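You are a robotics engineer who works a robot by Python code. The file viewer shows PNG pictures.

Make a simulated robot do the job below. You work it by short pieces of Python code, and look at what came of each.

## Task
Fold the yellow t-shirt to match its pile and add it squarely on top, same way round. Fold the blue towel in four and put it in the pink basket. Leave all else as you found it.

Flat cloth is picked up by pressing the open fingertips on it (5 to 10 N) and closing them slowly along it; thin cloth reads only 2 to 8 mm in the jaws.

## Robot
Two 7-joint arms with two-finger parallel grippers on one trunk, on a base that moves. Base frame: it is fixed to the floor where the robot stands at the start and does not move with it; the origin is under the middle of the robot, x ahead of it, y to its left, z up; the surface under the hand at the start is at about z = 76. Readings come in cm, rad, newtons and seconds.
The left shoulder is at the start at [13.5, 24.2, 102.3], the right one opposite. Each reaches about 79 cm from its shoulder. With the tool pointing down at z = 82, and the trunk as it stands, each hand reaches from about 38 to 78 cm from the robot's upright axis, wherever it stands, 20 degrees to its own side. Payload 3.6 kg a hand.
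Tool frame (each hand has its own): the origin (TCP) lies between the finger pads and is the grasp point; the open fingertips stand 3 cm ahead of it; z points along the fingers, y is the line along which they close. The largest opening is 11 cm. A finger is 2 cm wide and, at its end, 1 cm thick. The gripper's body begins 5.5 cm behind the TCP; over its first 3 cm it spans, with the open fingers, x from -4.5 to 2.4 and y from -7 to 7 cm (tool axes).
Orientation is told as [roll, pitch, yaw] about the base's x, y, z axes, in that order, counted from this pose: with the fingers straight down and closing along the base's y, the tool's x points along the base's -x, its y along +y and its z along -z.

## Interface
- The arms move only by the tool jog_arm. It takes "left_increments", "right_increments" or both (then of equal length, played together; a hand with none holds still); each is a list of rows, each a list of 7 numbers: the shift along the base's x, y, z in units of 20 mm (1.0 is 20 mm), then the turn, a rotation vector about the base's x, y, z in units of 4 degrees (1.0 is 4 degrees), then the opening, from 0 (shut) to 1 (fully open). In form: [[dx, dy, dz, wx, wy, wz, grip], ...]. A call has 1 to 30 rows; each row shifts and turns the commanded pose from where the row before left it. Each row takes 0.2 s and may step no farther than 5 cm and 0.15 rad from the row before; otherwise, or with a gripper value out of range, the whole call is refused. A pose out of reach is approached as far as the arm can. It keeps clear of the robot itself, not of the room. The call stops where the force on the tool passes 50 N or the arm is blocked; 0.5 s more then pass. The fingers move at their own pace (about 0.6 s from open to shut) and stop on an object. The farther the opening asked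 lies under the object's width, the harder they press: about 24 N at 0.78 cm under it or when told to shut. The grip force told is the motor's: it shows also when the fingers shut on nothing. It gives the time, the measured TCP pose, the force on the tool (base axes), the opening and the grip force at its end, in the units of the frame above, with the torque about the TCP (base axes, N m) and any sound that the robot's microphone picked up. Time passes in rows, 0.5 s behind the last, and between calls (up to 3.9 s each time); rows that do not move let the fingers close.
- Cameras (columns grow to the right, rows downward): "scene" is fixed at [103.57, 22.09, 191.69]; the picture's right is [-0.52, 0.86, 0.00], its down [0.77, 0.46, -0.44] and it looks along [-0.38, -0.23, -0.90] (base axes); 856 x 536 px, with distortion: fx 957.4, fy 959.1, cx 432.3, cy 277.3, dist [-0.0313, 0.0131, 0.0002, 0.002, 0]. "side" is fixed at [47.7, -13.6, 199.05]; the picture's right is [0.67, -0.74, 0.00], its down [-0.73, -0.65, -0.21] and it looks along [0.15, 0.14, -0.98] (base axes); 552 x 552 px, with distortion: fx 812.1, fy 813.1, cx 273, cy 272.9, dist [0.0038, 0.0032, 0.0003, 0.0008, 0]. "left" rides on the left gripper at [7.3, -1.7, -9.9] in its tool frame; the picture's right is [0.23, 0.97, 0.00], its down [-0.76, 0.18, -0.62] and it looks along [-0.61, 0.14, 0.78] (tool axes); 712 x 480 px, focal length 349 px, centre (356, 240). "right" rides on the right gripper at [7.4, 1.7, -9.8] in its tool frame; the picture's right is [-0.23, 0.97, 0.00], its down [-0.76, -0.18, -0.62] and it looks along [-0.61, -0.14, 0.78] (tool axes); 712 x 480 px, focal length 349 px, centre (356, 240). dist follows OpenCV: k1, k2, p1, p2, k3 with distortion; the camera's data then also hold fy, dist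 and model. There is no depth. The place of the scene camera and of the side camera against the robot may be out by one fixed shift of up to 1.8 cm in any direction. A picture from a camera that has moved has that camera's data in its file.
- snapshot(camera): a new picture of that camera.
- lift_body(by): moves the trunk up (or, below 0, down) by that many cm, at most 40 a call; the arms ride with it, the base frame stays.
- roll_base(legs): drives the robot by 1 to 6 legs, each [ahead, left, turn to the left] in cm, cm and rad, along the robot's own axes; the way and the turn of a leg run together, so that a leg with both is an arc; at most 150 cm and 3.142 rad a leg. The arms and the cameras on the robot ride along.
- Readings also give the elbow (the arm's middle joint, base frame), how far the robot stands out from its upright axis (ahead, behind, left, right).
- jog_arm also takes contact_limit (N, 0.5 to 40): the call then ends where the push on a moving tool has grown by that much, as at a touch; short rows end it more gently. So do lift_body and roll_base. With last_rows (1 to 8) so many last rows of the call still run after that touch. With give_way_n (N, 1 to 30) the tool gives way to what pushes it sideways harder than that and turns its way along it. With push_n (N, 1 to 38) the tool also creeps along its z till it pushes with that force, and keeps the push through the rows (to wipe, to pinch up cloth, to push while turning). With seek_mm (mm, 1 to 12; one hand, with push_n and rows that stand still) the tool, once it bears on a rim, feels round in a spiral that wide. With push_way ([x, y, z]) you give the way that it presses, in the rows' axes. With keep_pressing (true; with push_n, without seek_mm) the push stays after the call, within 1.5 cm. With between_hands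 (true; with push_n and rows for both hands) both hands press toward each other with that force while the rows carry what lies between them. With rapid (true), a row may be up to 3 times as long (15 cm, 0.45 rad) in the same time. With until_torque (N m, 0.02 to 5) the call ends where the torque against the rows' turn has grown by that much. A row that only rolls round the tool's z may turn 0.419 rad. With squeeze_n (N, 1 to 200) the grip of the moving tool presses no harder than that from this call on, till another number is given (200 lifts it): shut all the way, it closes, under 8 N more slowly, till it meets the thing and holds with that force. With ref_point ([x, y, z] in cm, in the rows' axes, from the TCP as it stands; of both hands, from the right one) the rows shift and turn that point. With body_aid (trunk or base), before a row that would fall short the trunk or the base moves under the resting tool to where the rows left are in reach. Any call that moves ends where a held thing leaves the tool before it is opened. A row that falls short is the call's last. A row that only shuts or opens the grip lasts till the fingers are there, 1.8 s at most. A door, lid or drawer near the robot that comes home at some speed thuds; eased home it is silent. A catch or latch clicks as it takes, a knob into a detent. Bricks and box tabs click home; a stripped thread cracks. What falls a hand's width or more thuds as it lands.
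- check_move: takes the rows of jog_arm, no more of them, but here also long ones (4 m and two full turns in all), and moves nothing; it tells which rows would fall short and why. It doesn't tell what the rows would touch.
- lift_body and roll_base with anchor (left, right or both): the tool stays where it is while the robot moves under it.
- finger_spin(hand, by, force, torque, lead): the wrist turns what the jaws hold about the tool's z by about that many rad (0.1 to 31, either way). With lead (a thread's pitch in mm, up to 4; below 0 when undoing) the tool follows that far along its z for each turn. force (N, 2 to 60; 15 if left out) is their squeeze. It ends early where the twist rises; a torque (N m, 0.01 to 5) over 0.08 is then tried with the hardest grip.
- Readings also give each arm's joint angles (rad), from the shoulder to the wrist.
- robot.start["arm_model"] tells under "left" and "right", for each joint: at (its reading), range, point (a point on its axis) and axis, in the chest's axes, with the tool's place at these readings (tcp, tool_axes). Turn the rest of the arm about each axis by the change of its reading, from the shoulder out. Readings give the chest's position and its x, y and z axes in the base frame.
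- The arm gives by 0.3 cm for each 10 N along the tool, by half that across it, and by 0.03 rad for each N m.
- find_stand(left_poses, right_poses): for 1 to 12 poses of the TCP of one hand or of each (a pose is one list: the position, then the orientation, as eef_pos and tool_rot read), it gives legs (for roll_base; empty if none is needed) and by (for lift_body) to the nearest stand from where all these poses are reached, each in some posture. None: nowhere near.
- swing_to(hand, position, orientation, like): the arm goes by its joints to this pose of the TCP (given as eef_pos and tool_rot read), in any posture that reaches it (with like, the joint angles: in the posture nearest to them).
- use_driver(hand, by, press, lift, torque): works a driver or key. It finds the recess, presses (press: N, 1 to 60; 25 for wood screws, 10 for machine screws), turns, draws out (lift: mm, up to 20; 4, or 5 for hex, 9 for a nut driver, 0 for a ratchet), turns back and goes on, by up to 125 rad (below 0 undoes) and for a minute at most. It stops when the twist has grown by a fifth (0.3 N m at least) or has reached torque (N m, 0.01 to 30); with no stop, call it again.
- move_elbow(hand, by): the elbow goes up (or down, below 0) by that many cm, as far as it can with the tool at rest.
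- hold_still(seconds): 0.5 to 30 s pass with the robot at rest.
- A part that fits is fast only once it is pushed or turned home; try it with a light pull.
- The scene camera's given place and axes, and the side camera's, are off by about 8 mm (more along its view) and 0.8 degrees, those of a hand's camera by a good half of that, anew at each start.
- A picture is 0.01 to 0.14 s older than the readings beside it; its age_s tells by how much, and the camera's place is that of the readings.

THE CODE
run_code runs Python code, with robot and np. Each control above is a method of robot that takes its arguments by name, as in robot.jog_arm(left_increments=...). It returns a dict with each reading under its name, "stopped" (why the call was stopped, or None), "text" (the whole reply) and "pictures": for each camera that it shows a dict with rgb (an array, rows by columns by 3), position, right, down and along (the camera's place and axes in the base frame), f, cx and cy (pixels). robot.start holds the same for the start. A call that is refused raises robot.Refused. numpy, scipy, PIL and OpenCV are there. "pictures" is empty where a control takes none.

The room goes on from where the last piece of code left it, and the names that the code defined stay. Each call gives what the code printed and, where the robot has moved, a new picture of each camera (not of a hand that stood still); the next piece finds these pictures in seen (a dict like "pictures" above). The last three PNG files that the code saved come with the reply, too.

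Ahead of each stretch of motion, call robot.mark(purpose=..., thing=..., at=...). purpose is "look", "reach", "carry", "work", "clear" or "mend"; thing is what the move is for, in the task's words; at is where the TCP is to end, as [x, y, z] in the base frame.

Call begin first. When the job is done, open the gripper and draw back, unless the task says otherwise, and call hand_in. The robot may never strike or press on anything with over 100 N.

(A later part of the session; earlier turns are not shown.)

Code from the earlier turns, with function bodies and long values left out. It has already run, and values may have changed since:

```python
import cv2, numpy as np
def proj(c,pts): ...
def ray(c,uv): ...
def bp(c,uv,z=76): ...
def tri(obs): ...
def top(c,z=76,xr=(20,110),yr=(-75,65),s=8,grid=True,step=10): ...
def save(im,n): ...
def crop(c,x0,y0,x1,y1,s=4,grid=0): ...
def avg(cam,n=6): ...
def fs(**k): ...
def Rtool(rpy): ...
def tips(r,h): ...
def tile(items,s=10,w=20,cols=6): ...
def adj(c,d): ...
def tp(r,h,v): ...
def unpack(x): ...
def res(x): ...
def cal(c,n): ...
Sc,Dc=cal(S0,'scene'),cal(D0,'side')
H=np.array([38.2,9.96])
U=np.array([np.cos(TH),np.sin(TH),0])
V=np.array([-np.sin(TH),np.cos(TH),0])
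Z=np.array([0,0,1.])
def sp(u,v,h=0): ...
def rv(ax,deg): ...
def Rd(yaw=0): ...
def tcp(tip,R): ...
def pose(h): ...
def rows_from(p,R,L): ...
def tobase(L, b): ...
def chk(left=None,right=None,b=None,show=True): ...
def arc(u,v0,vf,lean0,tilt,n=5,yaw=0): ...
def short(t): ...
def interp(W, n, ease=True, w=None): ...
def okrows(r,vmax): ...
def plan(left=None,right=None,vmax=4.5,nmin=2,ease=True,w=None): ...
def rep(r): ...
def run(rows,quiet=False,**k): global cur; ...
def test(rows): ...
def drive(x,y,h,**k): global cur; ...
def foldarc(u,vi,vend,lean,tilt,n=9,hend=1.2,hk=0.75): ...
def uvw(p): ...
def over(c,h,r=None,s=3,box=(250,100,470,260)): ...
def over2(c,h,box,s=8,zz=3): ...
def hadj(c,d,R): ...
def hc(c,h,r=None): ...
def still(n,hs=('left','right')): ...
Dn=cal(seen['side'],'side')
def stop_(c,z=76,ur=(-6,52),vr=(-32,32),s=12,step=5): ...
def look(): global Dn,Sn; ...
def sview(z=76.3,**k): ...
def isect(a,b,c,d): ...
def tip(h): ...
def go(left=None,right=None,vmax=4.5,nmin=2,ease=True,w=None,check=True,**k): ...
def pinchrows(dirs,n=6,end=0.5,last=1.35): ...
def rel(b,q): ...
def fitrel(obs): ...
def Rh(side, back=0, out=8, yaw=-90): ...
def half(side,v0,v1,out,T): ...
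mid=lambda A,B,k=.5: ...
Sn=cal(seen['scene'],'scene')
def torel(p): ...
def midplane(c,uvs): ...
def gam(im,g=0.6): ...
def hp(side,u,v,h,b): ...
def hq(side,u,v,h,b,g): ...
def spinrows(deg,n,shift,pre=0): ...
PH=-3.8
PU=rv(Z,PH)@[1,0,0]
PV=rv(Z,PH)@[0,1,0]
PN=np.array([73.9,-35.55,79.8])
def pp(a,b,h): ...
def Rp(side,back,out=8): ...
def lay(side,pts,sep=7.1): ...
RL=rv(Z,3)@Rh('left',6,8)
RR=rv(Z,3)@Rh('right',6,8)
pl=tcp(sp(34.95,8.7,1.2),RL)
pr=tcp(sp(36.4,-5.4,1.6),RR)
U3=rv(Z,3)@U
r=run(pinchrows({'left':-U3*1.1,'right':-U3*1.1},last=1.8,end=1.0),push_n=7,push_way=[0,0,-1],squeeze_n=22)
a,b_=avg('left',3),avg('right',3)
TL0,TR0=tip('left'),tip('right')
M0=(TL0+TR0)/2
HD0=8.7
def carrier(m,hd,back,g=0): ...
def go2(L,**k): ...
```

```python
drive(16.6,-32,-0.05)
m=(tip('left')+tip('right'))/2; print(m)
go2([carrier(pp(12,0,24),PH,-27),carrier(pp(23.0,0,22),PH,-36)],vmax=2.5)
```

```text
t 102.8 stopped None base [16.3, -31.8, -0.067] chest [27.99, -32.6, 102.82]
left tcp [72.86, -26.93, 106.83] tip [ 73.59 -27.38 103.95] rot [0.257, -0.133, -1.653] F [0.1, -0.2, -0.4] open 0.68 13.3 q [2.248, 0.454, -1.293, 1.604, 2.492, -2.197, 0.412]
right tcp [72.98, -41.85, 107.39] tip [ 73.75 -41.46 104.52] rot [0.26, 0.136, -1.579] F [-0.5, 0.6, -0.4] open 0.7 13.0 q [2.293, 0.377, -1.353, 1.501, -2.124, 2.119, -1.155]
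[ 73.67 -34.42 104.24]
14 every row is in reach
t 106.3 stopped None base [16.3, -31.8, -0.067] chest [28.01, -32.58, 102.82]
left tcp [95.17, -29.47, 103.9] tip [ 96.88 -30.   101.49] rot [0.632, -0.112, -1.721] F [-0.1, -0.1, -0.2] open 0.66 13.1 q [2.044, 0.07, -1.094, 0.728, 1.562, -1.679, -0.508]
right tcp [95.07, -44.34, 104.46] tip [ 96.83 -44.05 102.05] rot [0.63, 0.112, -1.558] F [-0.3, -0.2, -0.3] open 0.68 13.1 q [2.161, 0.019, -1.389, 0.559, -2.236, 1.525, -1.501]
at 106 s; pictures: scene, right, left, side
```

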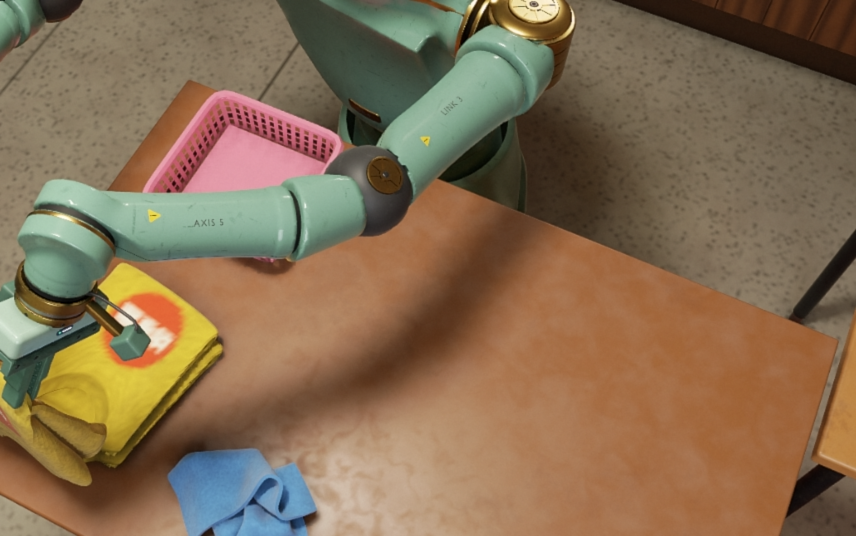

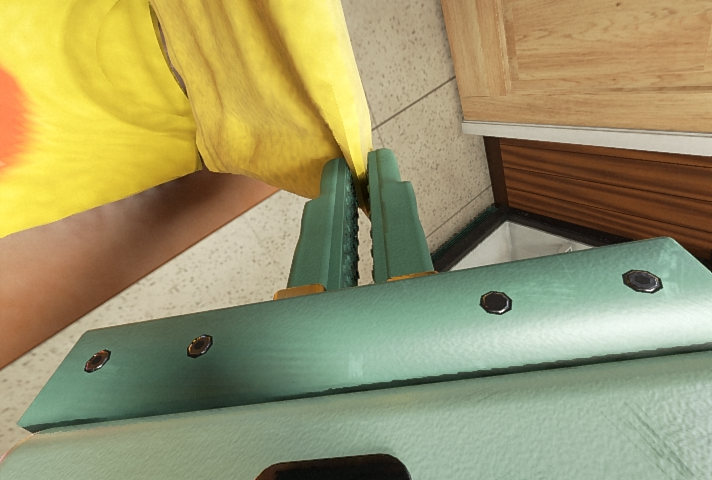

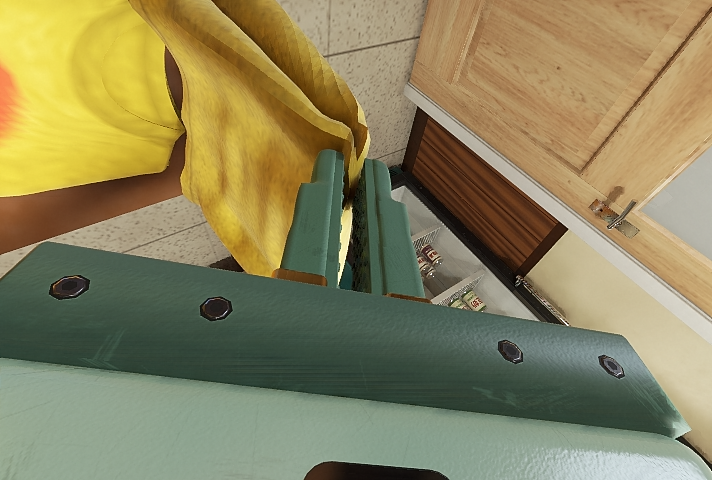

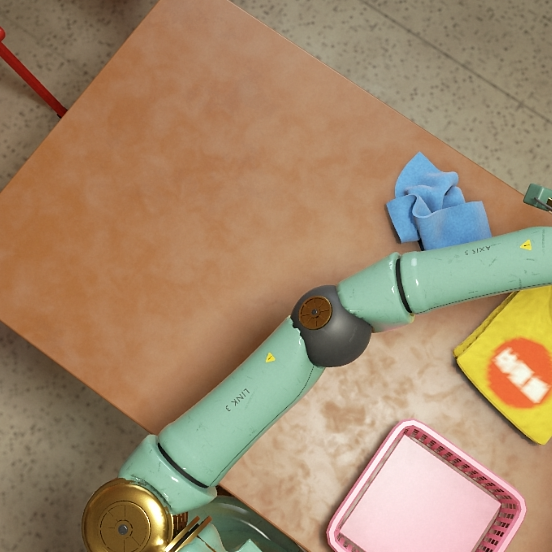

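```python
def ptop(c,z=81,ar=(-6,32),br=(-16,16),s=18,step=5):
    global H,U,V
    keep=(H,U,V); H,U,V=PN[:2],PU,PV
    try: return stop_(c,z,ar,br,s,step)
    finally: H,U,V=keep
def pview(z=81):
    look(); save(np.hstack([ptop(Sn,z),ptop(Dn,z)]),'a.png')
go2([carrier(pp(22.8,0,18.5),PH,-36),carrier(pp(19,0,15.3),PH,-36),carrier(pp(13,0,10.8),PH,-35)],vmax=1.8)
pview()
```

```text
15 every row is in reach
t 113.8 stopped None base [16.3, -31.81, -0.067] chest [27.97, -32.58, 102.92]
left tcp [85.26, -28.9, 92.79] tip [ 86.93 -29.44  90.36] rot [0.614, -0.119, -1.717] F [0.0, -0.3, -0.2] open 0.66 12.3 q [1.772, 0.398, -1.199, 1.562, 1.524, -1.77, 0.005]
right tcp [85.05, -43.76, 93.34] tip [ 86.79 -43.44  90.92] rot [0.621, 0.115, -1.55] F [-0.4, 0.2, -0.5] open 0.69 12.5 q [1.944, 0.417, -1.431, 1.52, -2.482, 1.571, -0.953]
at 114 s; pictures: scene, right, left, side, a.png
```

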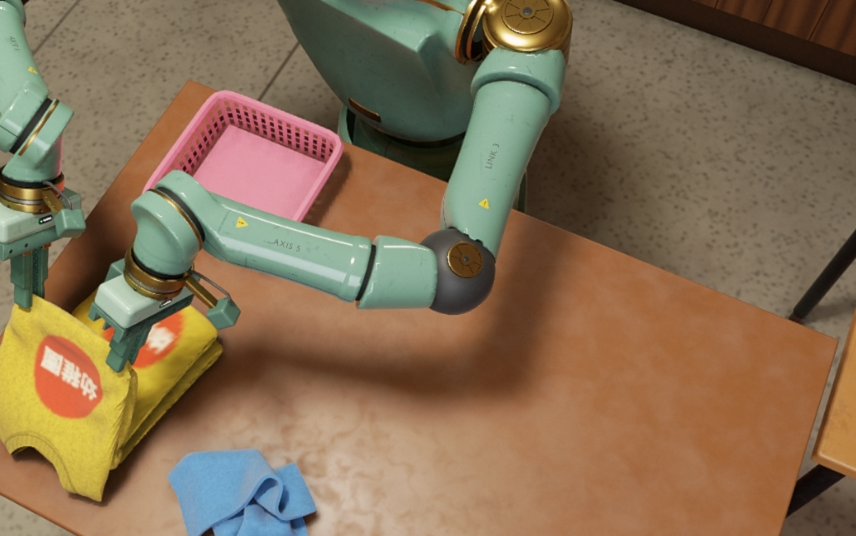

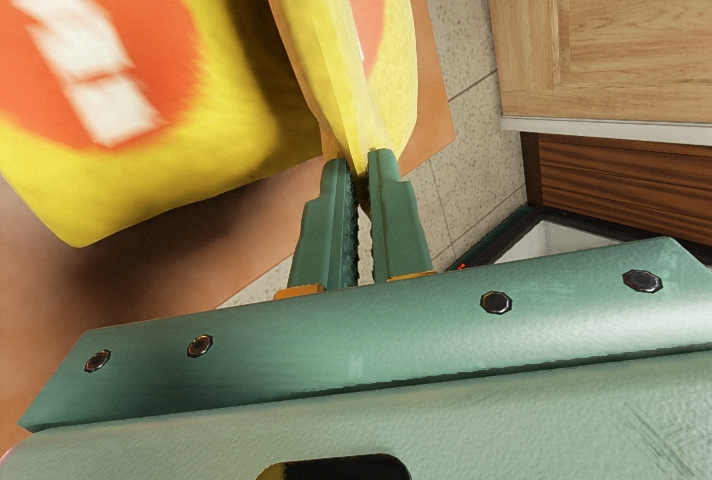

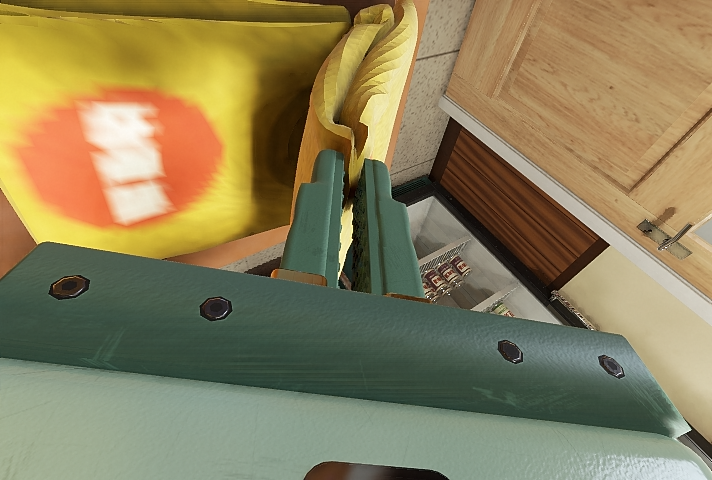

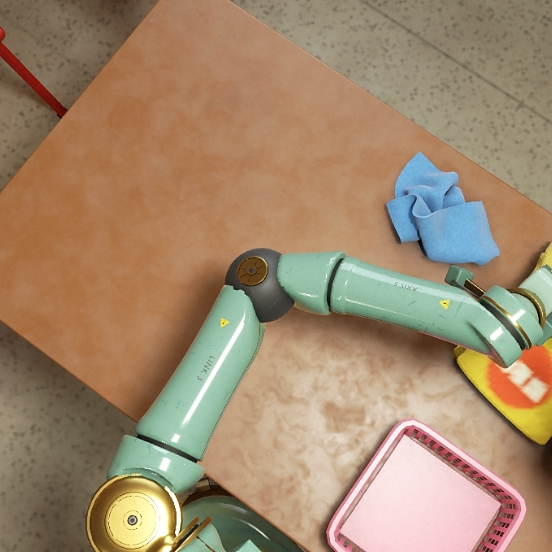

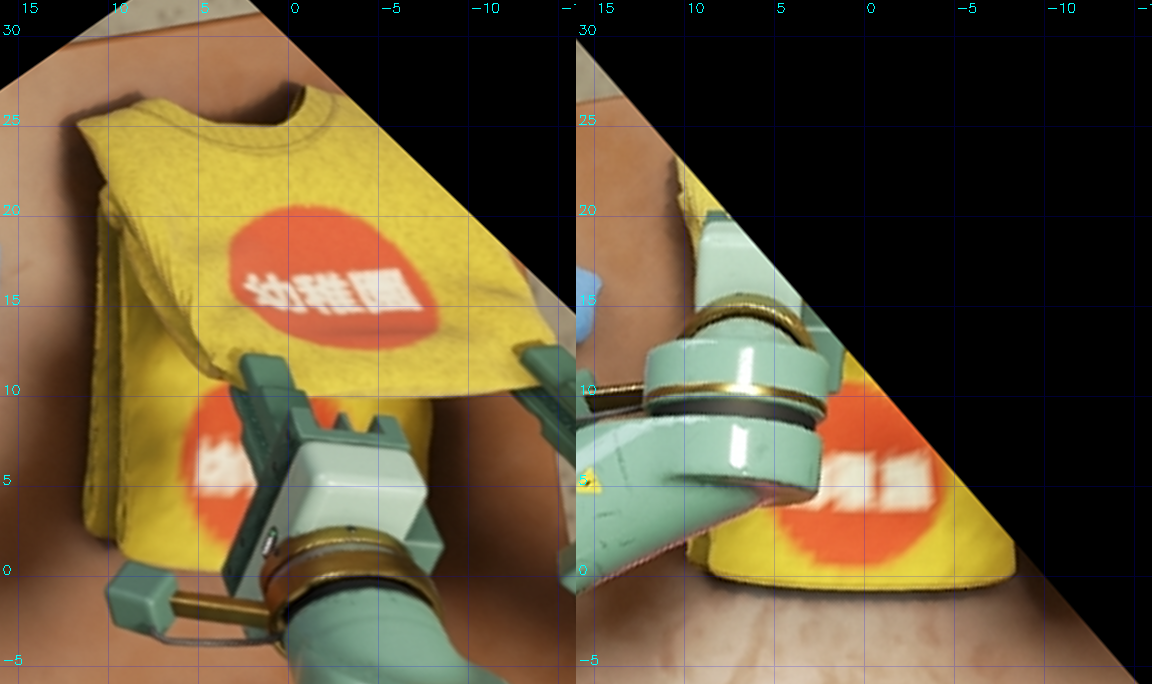

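```python
go2([carrier(pp(8,-0.1,6.3),PH,-36),carrier(pp(3.8,-0.2,2.4),PH,-38)],vmax=1.6)
pview(81.3)
```

```text
13 every row is in reach
t 116.8 stopped None base [16.3, -31.81, -0.067] chest [27.95, -32.59, 102.9]
left tcp [75.88, -28.5, 84.28] tip [ 77.67 -29.02  81.93] rot [0.665, -0.103, -1.724] F [-0.1, -0.1, 0.1] open 0.66 12.8 q [1.595, 0.532, -1.328, 2.011, 1.311, -1.813, 0.339]
right tcp [75.86, -43.33, 84.93] tip [ 77.71 -43.04  82.58] rot [0.665, 0.112, -1.555] F [-0.2, 0.0, 0.2] open 0.69 12.8 q [1.845, 0.557, -1.59, 1.979, -2.74, 1.574, -0.565]
at 117 s; pictures: scene, right, left, side, a.png
```

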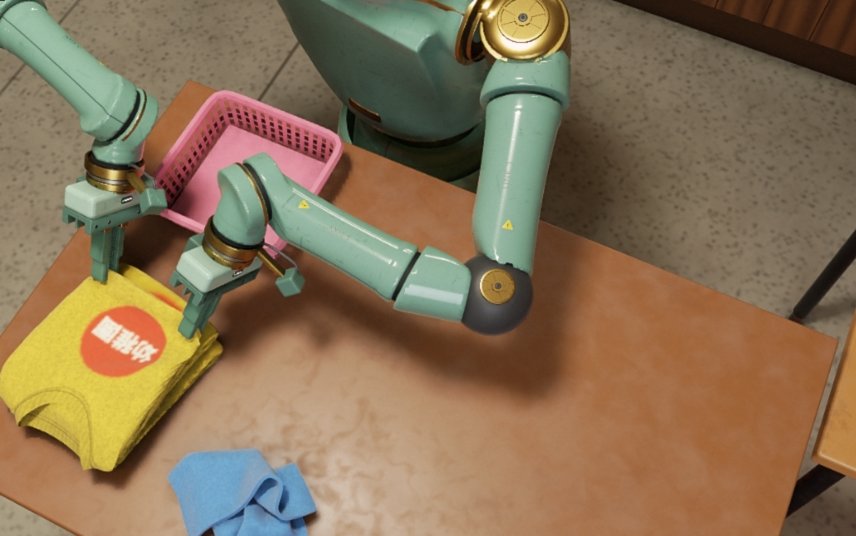

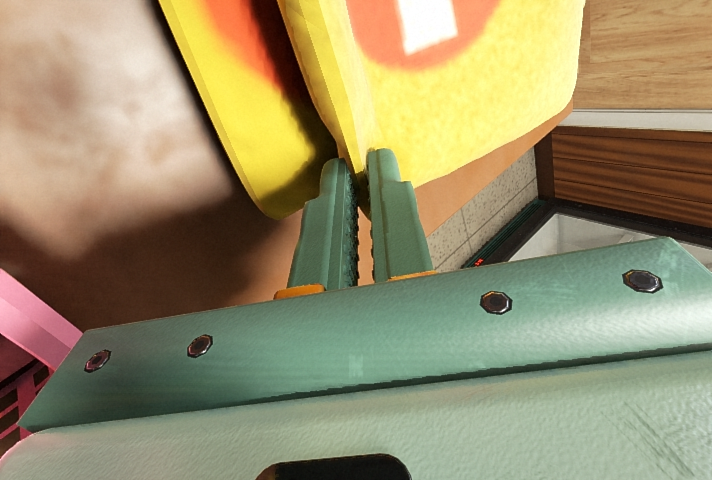

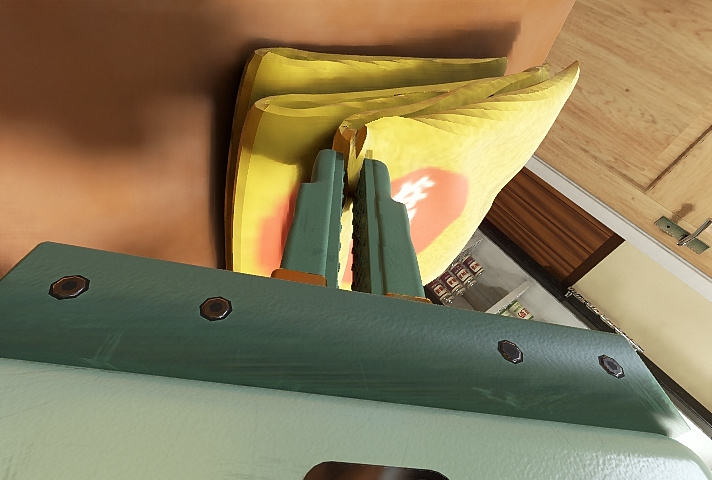

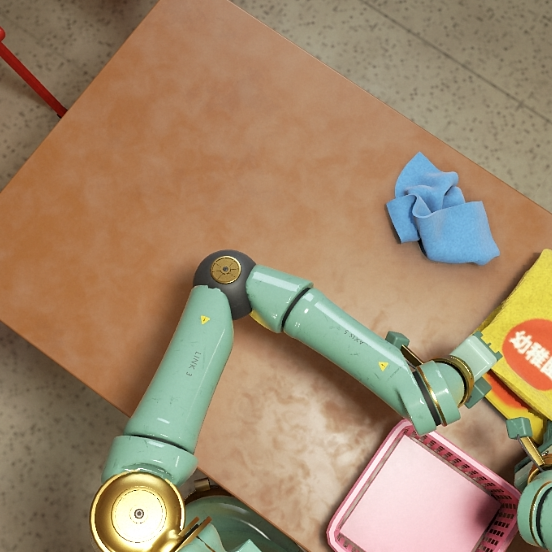

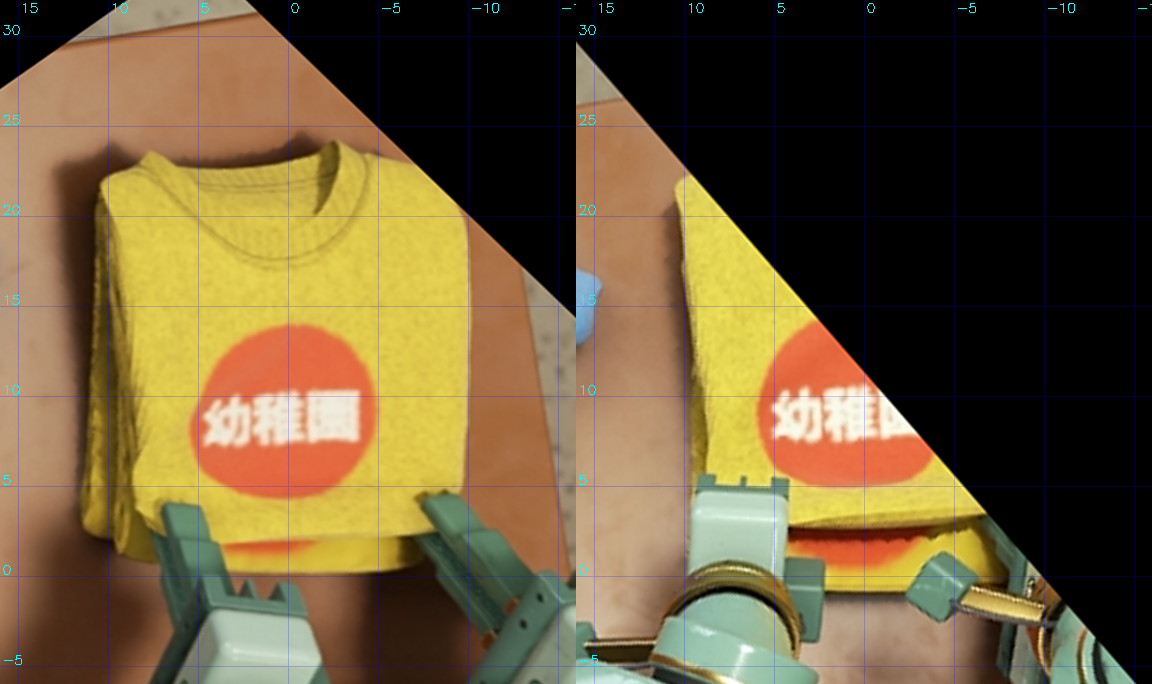

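```python
go2([carrier(pp(1.9,-0.15,1.8),PH-3.0,-38)],vmax=0.7)
pview(81.6)
```

```text
6 every row is in reach
t 119.8 stopped None base [16.3, -31.81, -0.067] chest [28.03, -32.59, 102.73]
left tcp [74.44, -28.18, 83.63] tip [ 76.22 -28.8   81.3 ] rot [0.672, -0.112, -1.768] F [0.2, -0.2, 0.8] open 0.66 12.7 q [1.571, 0.571, -1.328, 2.08, 1.286, -1.787, 0.319]
right tcp [73.53, -42.97, 84.19] tip [ 75.4  -42.76  81.86] rot [0.672, 0.108, -1.595] F [0.1, 0.2, 0.1] open 0.69 12.8 q [1.927, 0.543, -1.705, 2.066, -2.765, 1.599, -0.405]
at 120 s; pictures: scene, right, left, side, a.png
```

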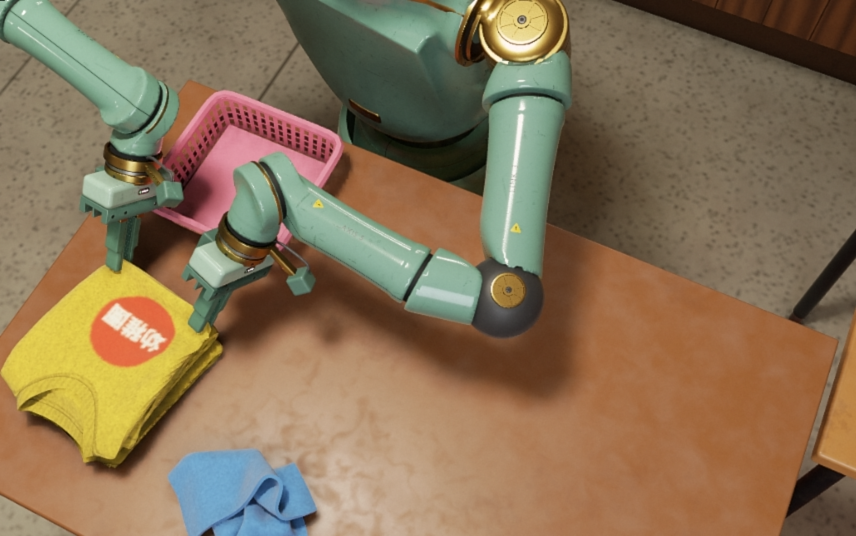

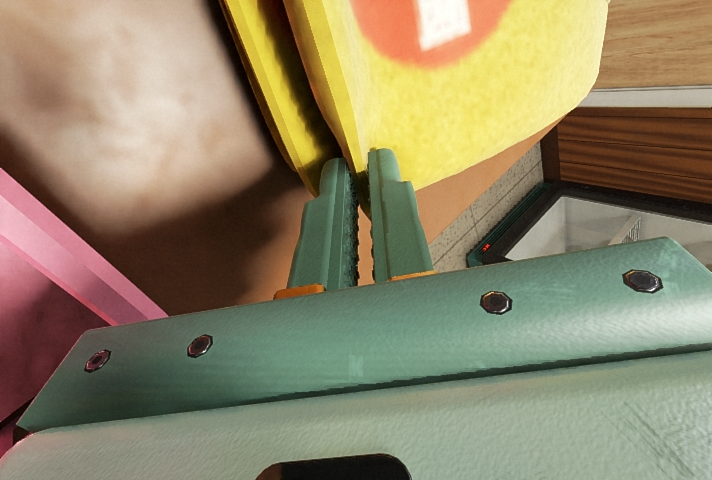

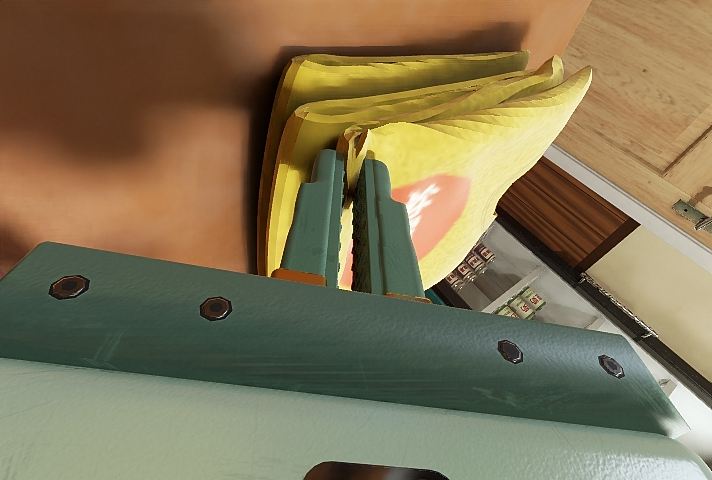

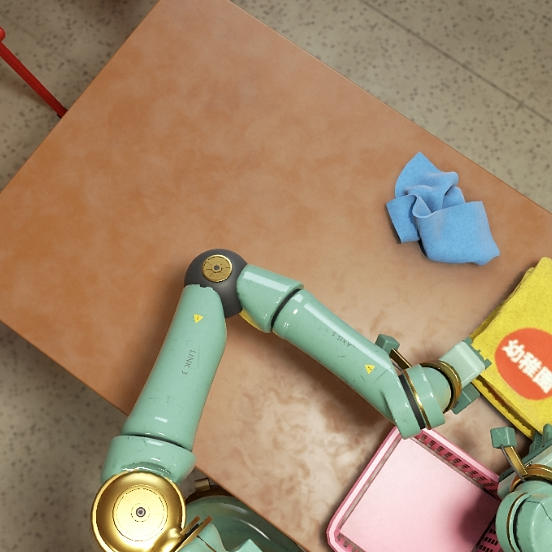

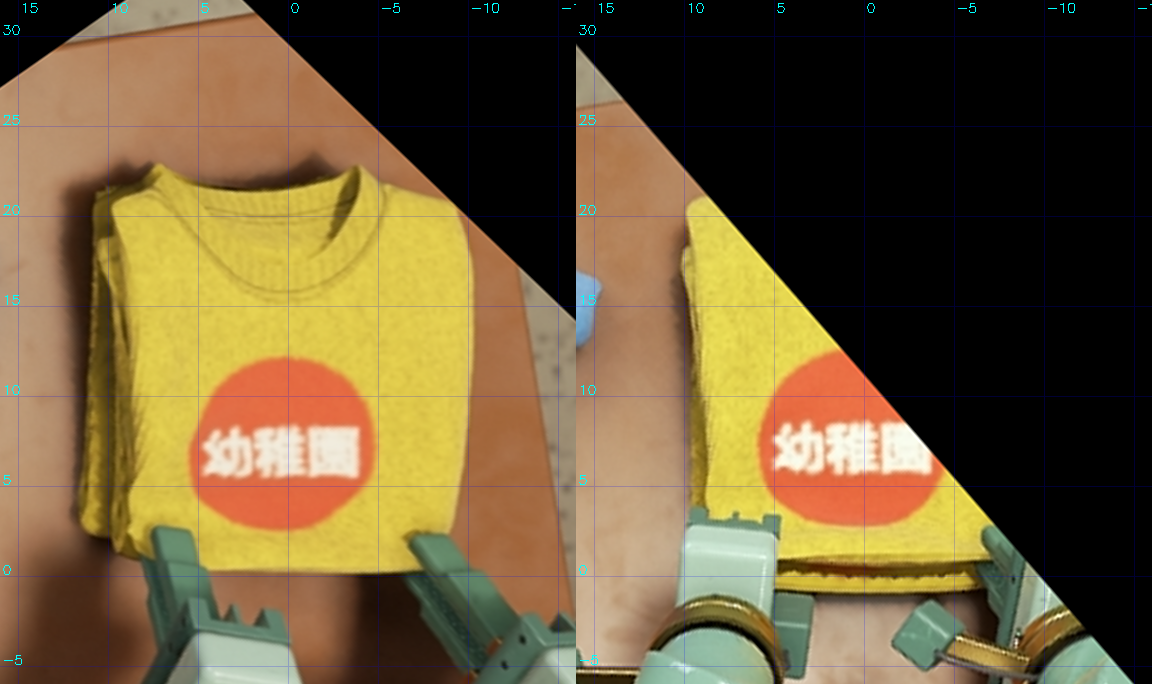

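```python
pL,RLc=pose('left'); pR,RRc=pose('right'); print(RLc[:,1],RRc[:,1])
def relz(p,R): 
    q=p-0.6*PU+R[:,1]*0.8
    return [(p-0.6*PU,R,0),(q-0.3*PU,R,2.3),(q-4.8*PU+0.2*Z,R,2.4),(q-7*PU+6*Z,R,3)]
WL,WR=relz(pL,RLc),relz(pR,RRc)
robot.mark(purpose='clear',thing='yellow t-shirt',at=list(map(float,WL[-1][0])))
go(left=WL,right=WR,nmin=15,w=np.array([.7,1.2,1.5,1.1]),squeeze_n=200)
pview(81.6)
```

```text
[ 0.78 -0.09  0.62] [ 0.78 -0.09  0.62]
15 every row is in reach
t 128.7 stopped None base [16.29, -31.81, -0.067] chest [27.96, -32.58, 102.9]
left tcp [67.46, -27.7, 90.09] tip [ 69.23 -28.34  87.76] rot [0.671, -0.113, -1.775] F [-0.2, -0.2, 0.3] open 2.95 0.0 q [1.759, 0.588, -1.328, 2.334, 1.6, -2.03, 0.644]
right tcp [66.56, -42.59, 90.69] tip [ 68.43 -42.39  88.35] rot [0.668, 0.112, -1.604] F [-0.9, -0.1, -0.2] open 2.95 0.1 q [2.135, 0.555, -1.677, 2.309, -2.641, 1.773, -0.307]
at 129 s; pictures: scene, right, left, side, a.png
```

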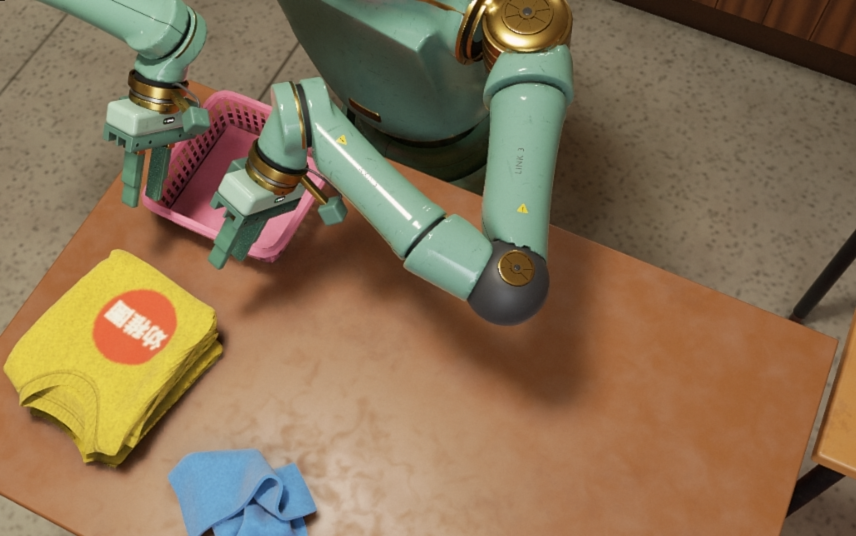

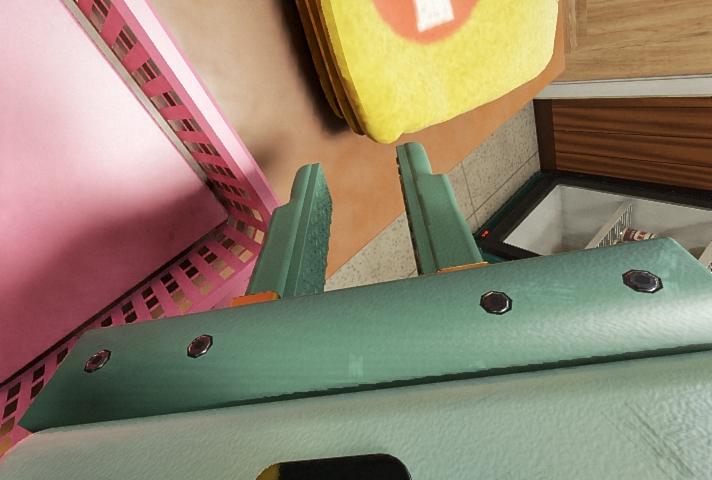

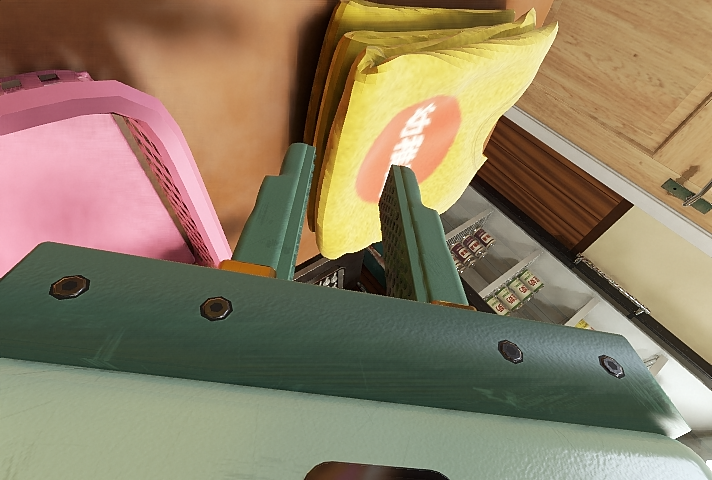

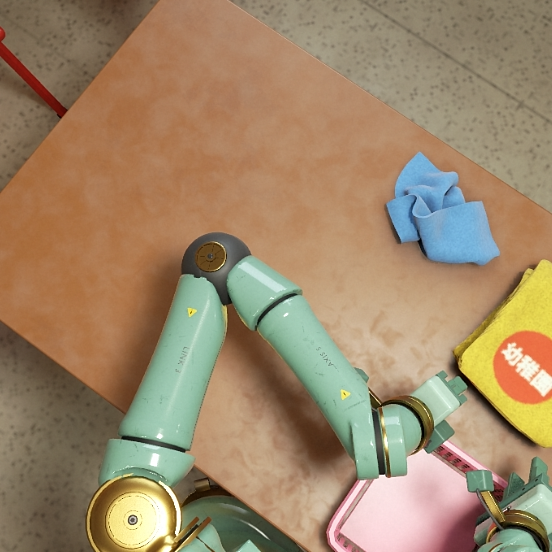

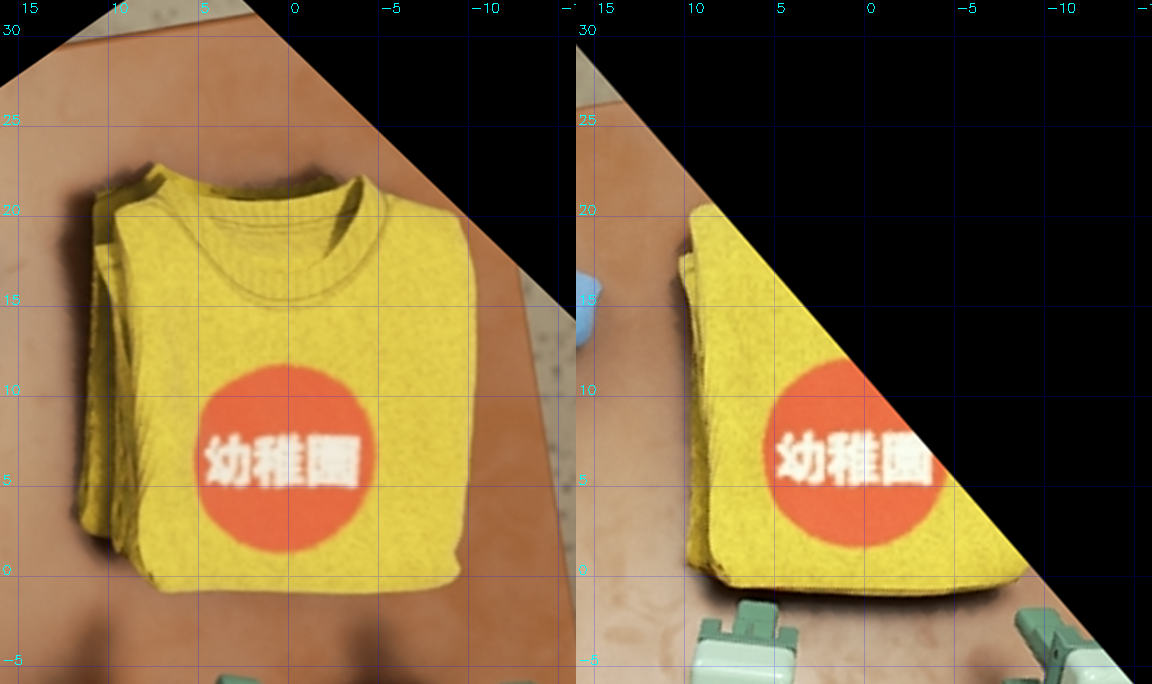

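```python
look()
save(np.hstack([crop(Sc,0,240,240,480,3),crop(Sn,0,240,240,480,3)]),'a.png')
a=avg('left',3); save(crop(a,290,0,570,270,4),'b.png')
save(np.hstack([top(Dn,z=77,xr=(80,104),yr=(-25,3),s=25,step=5),top(Sn,z=77,xr=(80,104),yr=(-25,3),s=25,step=5)]),'c.png')
```

```text
at 129 s; pictures: a.png, b.png, c.png
```

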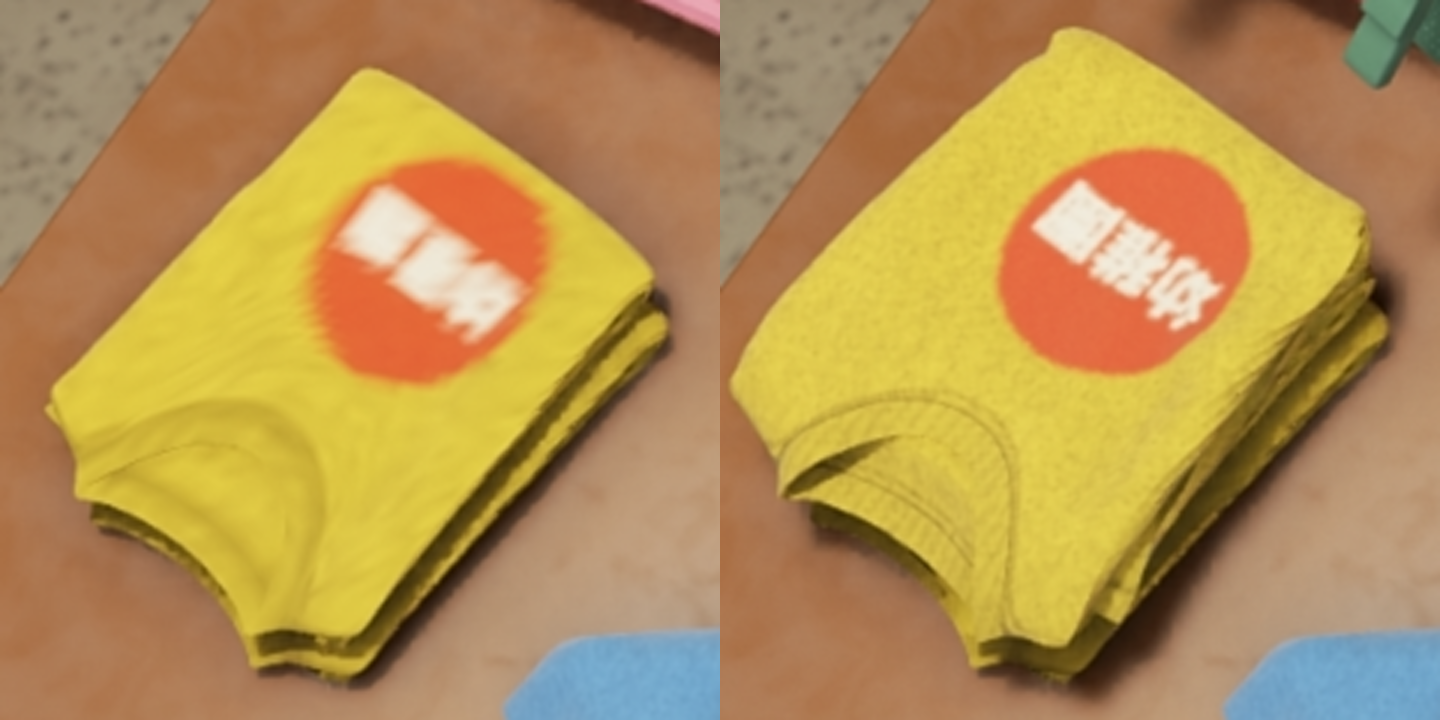

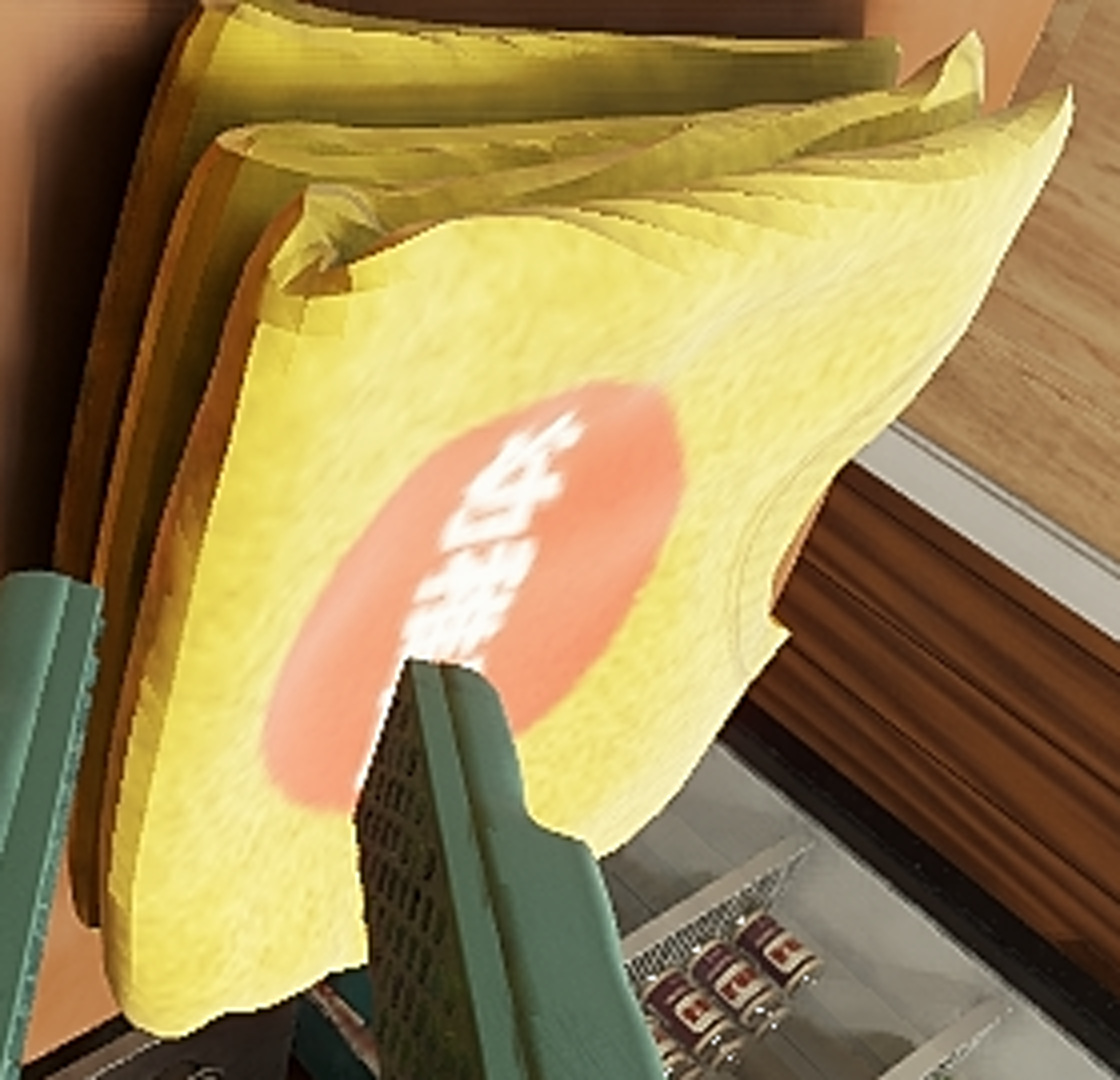

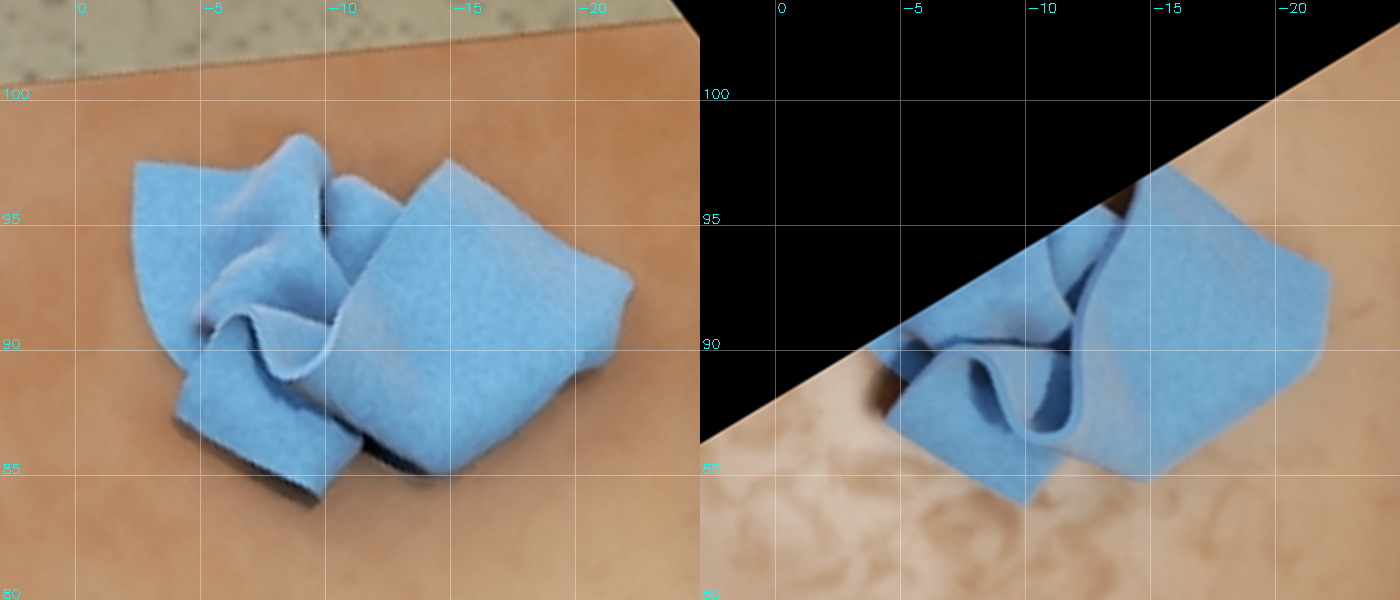

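```python
look()
print('C',tri([(Sn,(316.3,510.3)),(Dn,(386,203))]),'F',tri([(Sn,(294,462)),(Dn,(400,242))]),'A',bp(Dn,[(419,151)],76.3))
def Rc(yaw,lean,flip=True):
    # closing across, leaning ahead along the yaw's direction
    return rv(Z,yaw)@rv([0,1,0],-lean)@Rd(180 if flip else 0)
def P3(tp_,R,g): return (tcp(tp_,R),R,g)
for b in[(15,-12,0),(15,-12,0.05),(15.2,-14,0),(15,-10,0)]:
  for ln in(30,36):
    RC=Rc(8,ln); RA=Rc(-22,ln)
    pL,RLc=pose('left'); pR,RRc=pose('right')
    Lw=[P3([85,8,88],mid(RLc,RA),4),P3([88,10,86],RA,4),P3([88,10,86],RA,4),P3([88,10,86],RA,4),P3([96.4,-4.2,80],RA,4),P3([96.4,-4.2,76],RA,4)]
    Rw=[P3([80,-15,88],mid(RRc,RC),4),P3([87.8,-5,83],RC,4),P3([87.8,-5,76.5],RC,4),P3([82,-17,84],Rc(-10,ln),0),P3([82,-17,84],Rc(-10,ln),0),P3([82,-17,84],Rc(-10,ln),0)]
    print(b,ln,short(chk(left=Lw,right=Rw,b=b,show=False)))
```

```text
C (array([87.28, -4.11, 77.71]), [0.07975148821083361, 0.07975148821084982]) F (array([83.87, -9.68, 77.8 ]), [0.03998749449741284, 0.039987494497424655]) A [[97.82 -2.34 76.3 ]]
(15, -12, 0) 30 OK
(15, -12, 0) 36 OK
(15, -12, 0.05) 30 OK
(15, -12, 0.05) 36 OK
(15.2, -14, 0) 30 OK
(15.2, -14, 0) 36 OK
(15, -10, 0) 30 OK
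(15, -10, 0) 36 OK
at 129 s; pictures: scene, side
```

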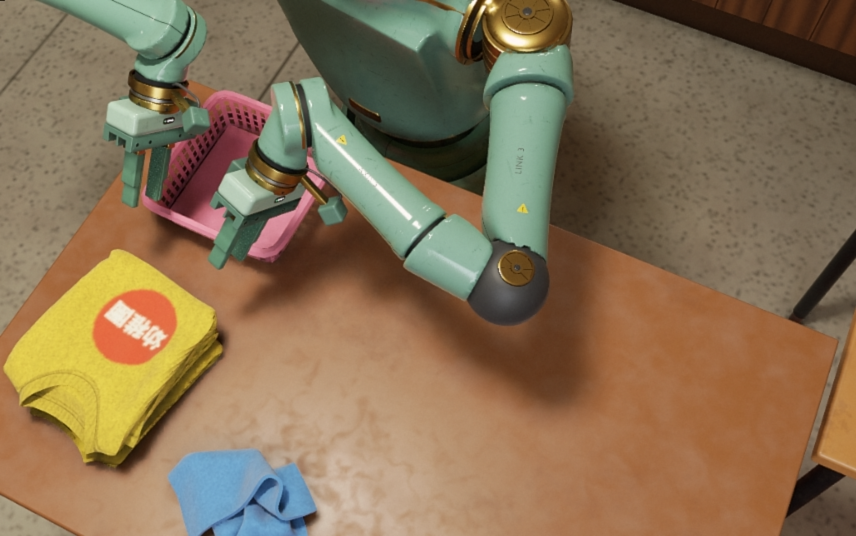

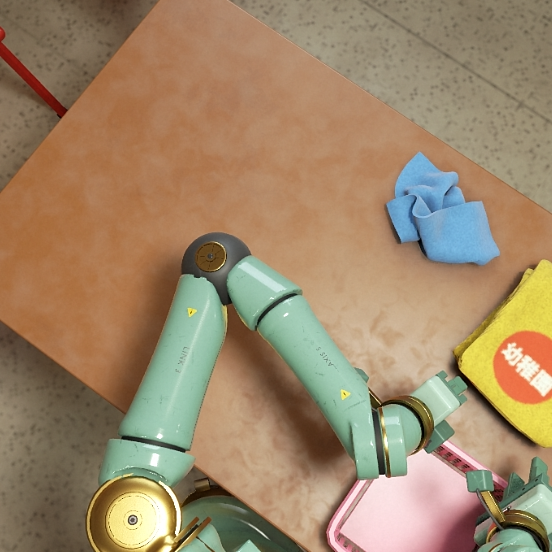

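```python
RC=Rc(8,30); RA=Rc(-22,30)
robot.mark(purpose='reach',thing='blue towel',at=list(map(float,tcp([87.6,-4.8,77],RC))))
drive(15,-12,0.0)
pL,RLc=pose('left'); pR,RRc=pose('right')
go(left=[P3([80,7,88],mid(RLc,RA),3.6),P3([90,15,86],RA,3.8)],right=[P3([77,-13,88],mid(RRc,RC),3.6),P3([86.5,-4.8,83.5],RC,3.8)],nmin=8)
```

```text
t 130.9 stopped None base [15.1, -11.33, -0.005] chest [26.76, -11.36, 102.92]
left tcp [65.83, -4.0, 90.12] tip [67.64 -4.52 87.79] rot [0.672, -0.113, -1.712] F [-0.4, 0.1, -0.1] open 2.95 0.0 q [1.761, 0.59, -1.328, 2.334, 1.602, -2.03, 0.646]
right tcp [65.89, -18.94, 90.65] tip [ 67.74 -18.63  88.31] rot [0.669, 0.11, -1.541] F [-0.6, 0.1, -0.3] open 2.95 0.0 q [2.133, 0.555, -1.677, 2.309, -2.642, 1.772, -0.305]
20 every row is in reach
t 135.3 stopped None base [15.1, -11.33, -0.005] chest [26.77, -11.35, 102.9]
left tcp [88.65, 15.59, 88.6] tip [90.04 15.03 86.  ] rot [0.002, 0.523, 2.763] F [-0.5, 0.0, 0.0] open 3.85 0.1 q [1.634, 0.67, -0.997, 1.286, 1.67, -1.639, -2.525]
right tcp [85.03, -5.03, 86.05] tip [86.51 -4.83 83.45] rot [0.002, 0.522, -3.004] F [-0.7, -0.2, -0.2] open 3.85 0.0 q [1.885, -0.08, -1.532, 1.004, -2.491, 1.545, 0.541]
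at 135 s; pictures: scene, right, left, side
```

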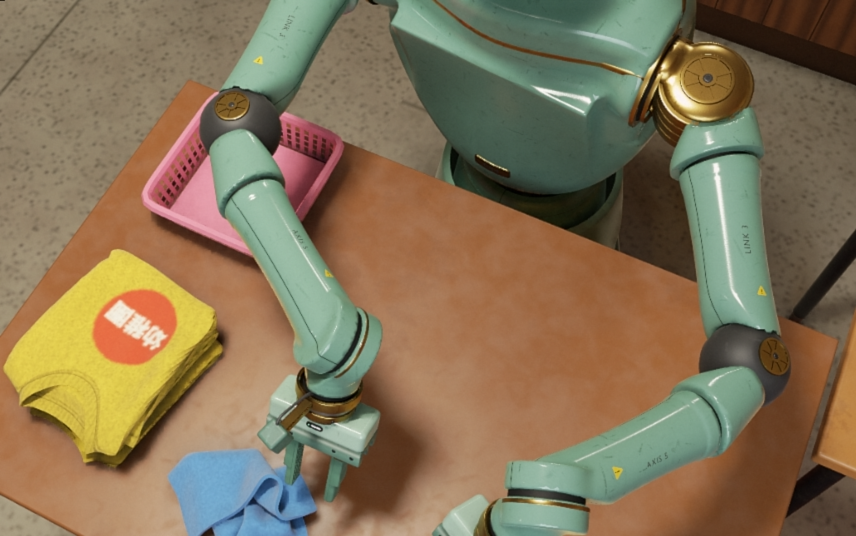

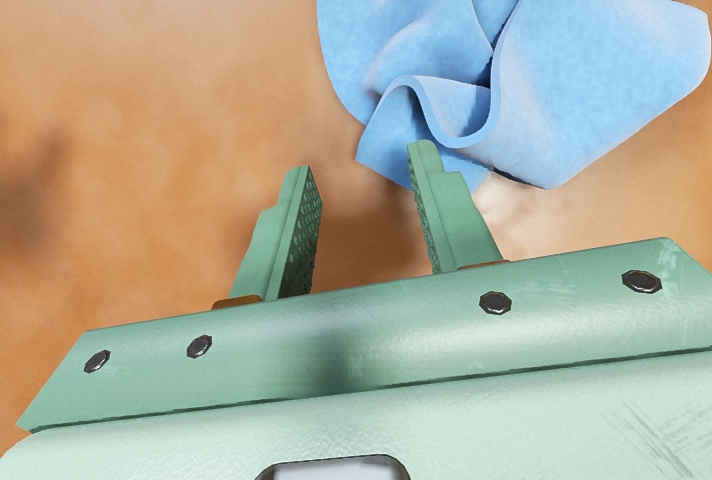

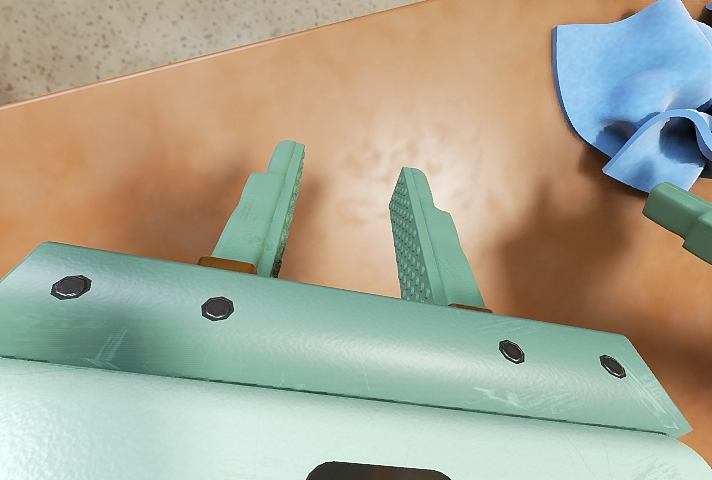

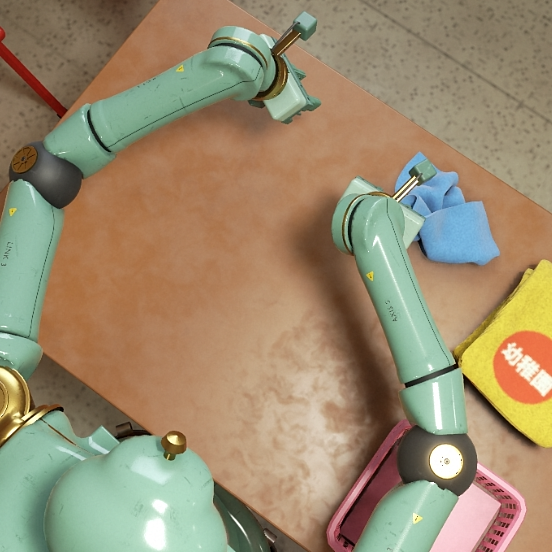

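```python
cr,cl=hc(avg('right',3),'right'),hc(avg('left',3),'left'); look()
print('C',tri([(cr,(356,159)),(cl,(602,171))]), bp(cr,[(356,159)],78.1))
print('A',bp(cl,[(556,25)],76.1),'A edges',bp(cl,[(560,100),(580,138),(612,158),(610,24),(655,3)],76.1))
print('under edge R',bp(cr,[(320,40),(335,90),(366,124)],76.5),'flap edge',bp(cr,[(385,95),(410,190)],78.2))
save(np.hstack([crop(cr,300,20,520,220,3,20),crop(cl,512,0,712,200,3,20)]),'a.png')
save(np.hstack([crop(Sc,260,90,360,200,5),crop(Sn,260,90,360,200,5)]),'b.png')
```

```text
C (array([87.39, -3.92, 77.11]), [0.20835454473882528, 0.20835454473881948]) [[87.53 -4.06 78.1 ]]
A [[97.6  -1.81 76.1 ]] A edges [[92.64 -1.75 76.1 ]
 [89.76 -3.12 76.1 ]
 [87.88 -5.6  76.1 ]
 [97.13 -5.85 76.1 ]
 [98.04 -9.35 76.1 ]]
under edge R [[94.46 -2.2  76.5 ]
 [91.67 -2.88 76.5 ]
 [89.61 -4.6  76.5 ]] flap edge [[90.75 -5.83 78.2 ]
 [85.65 -6.98 78.2 ]]
at 135 s; pictures: a.png, b.png
```

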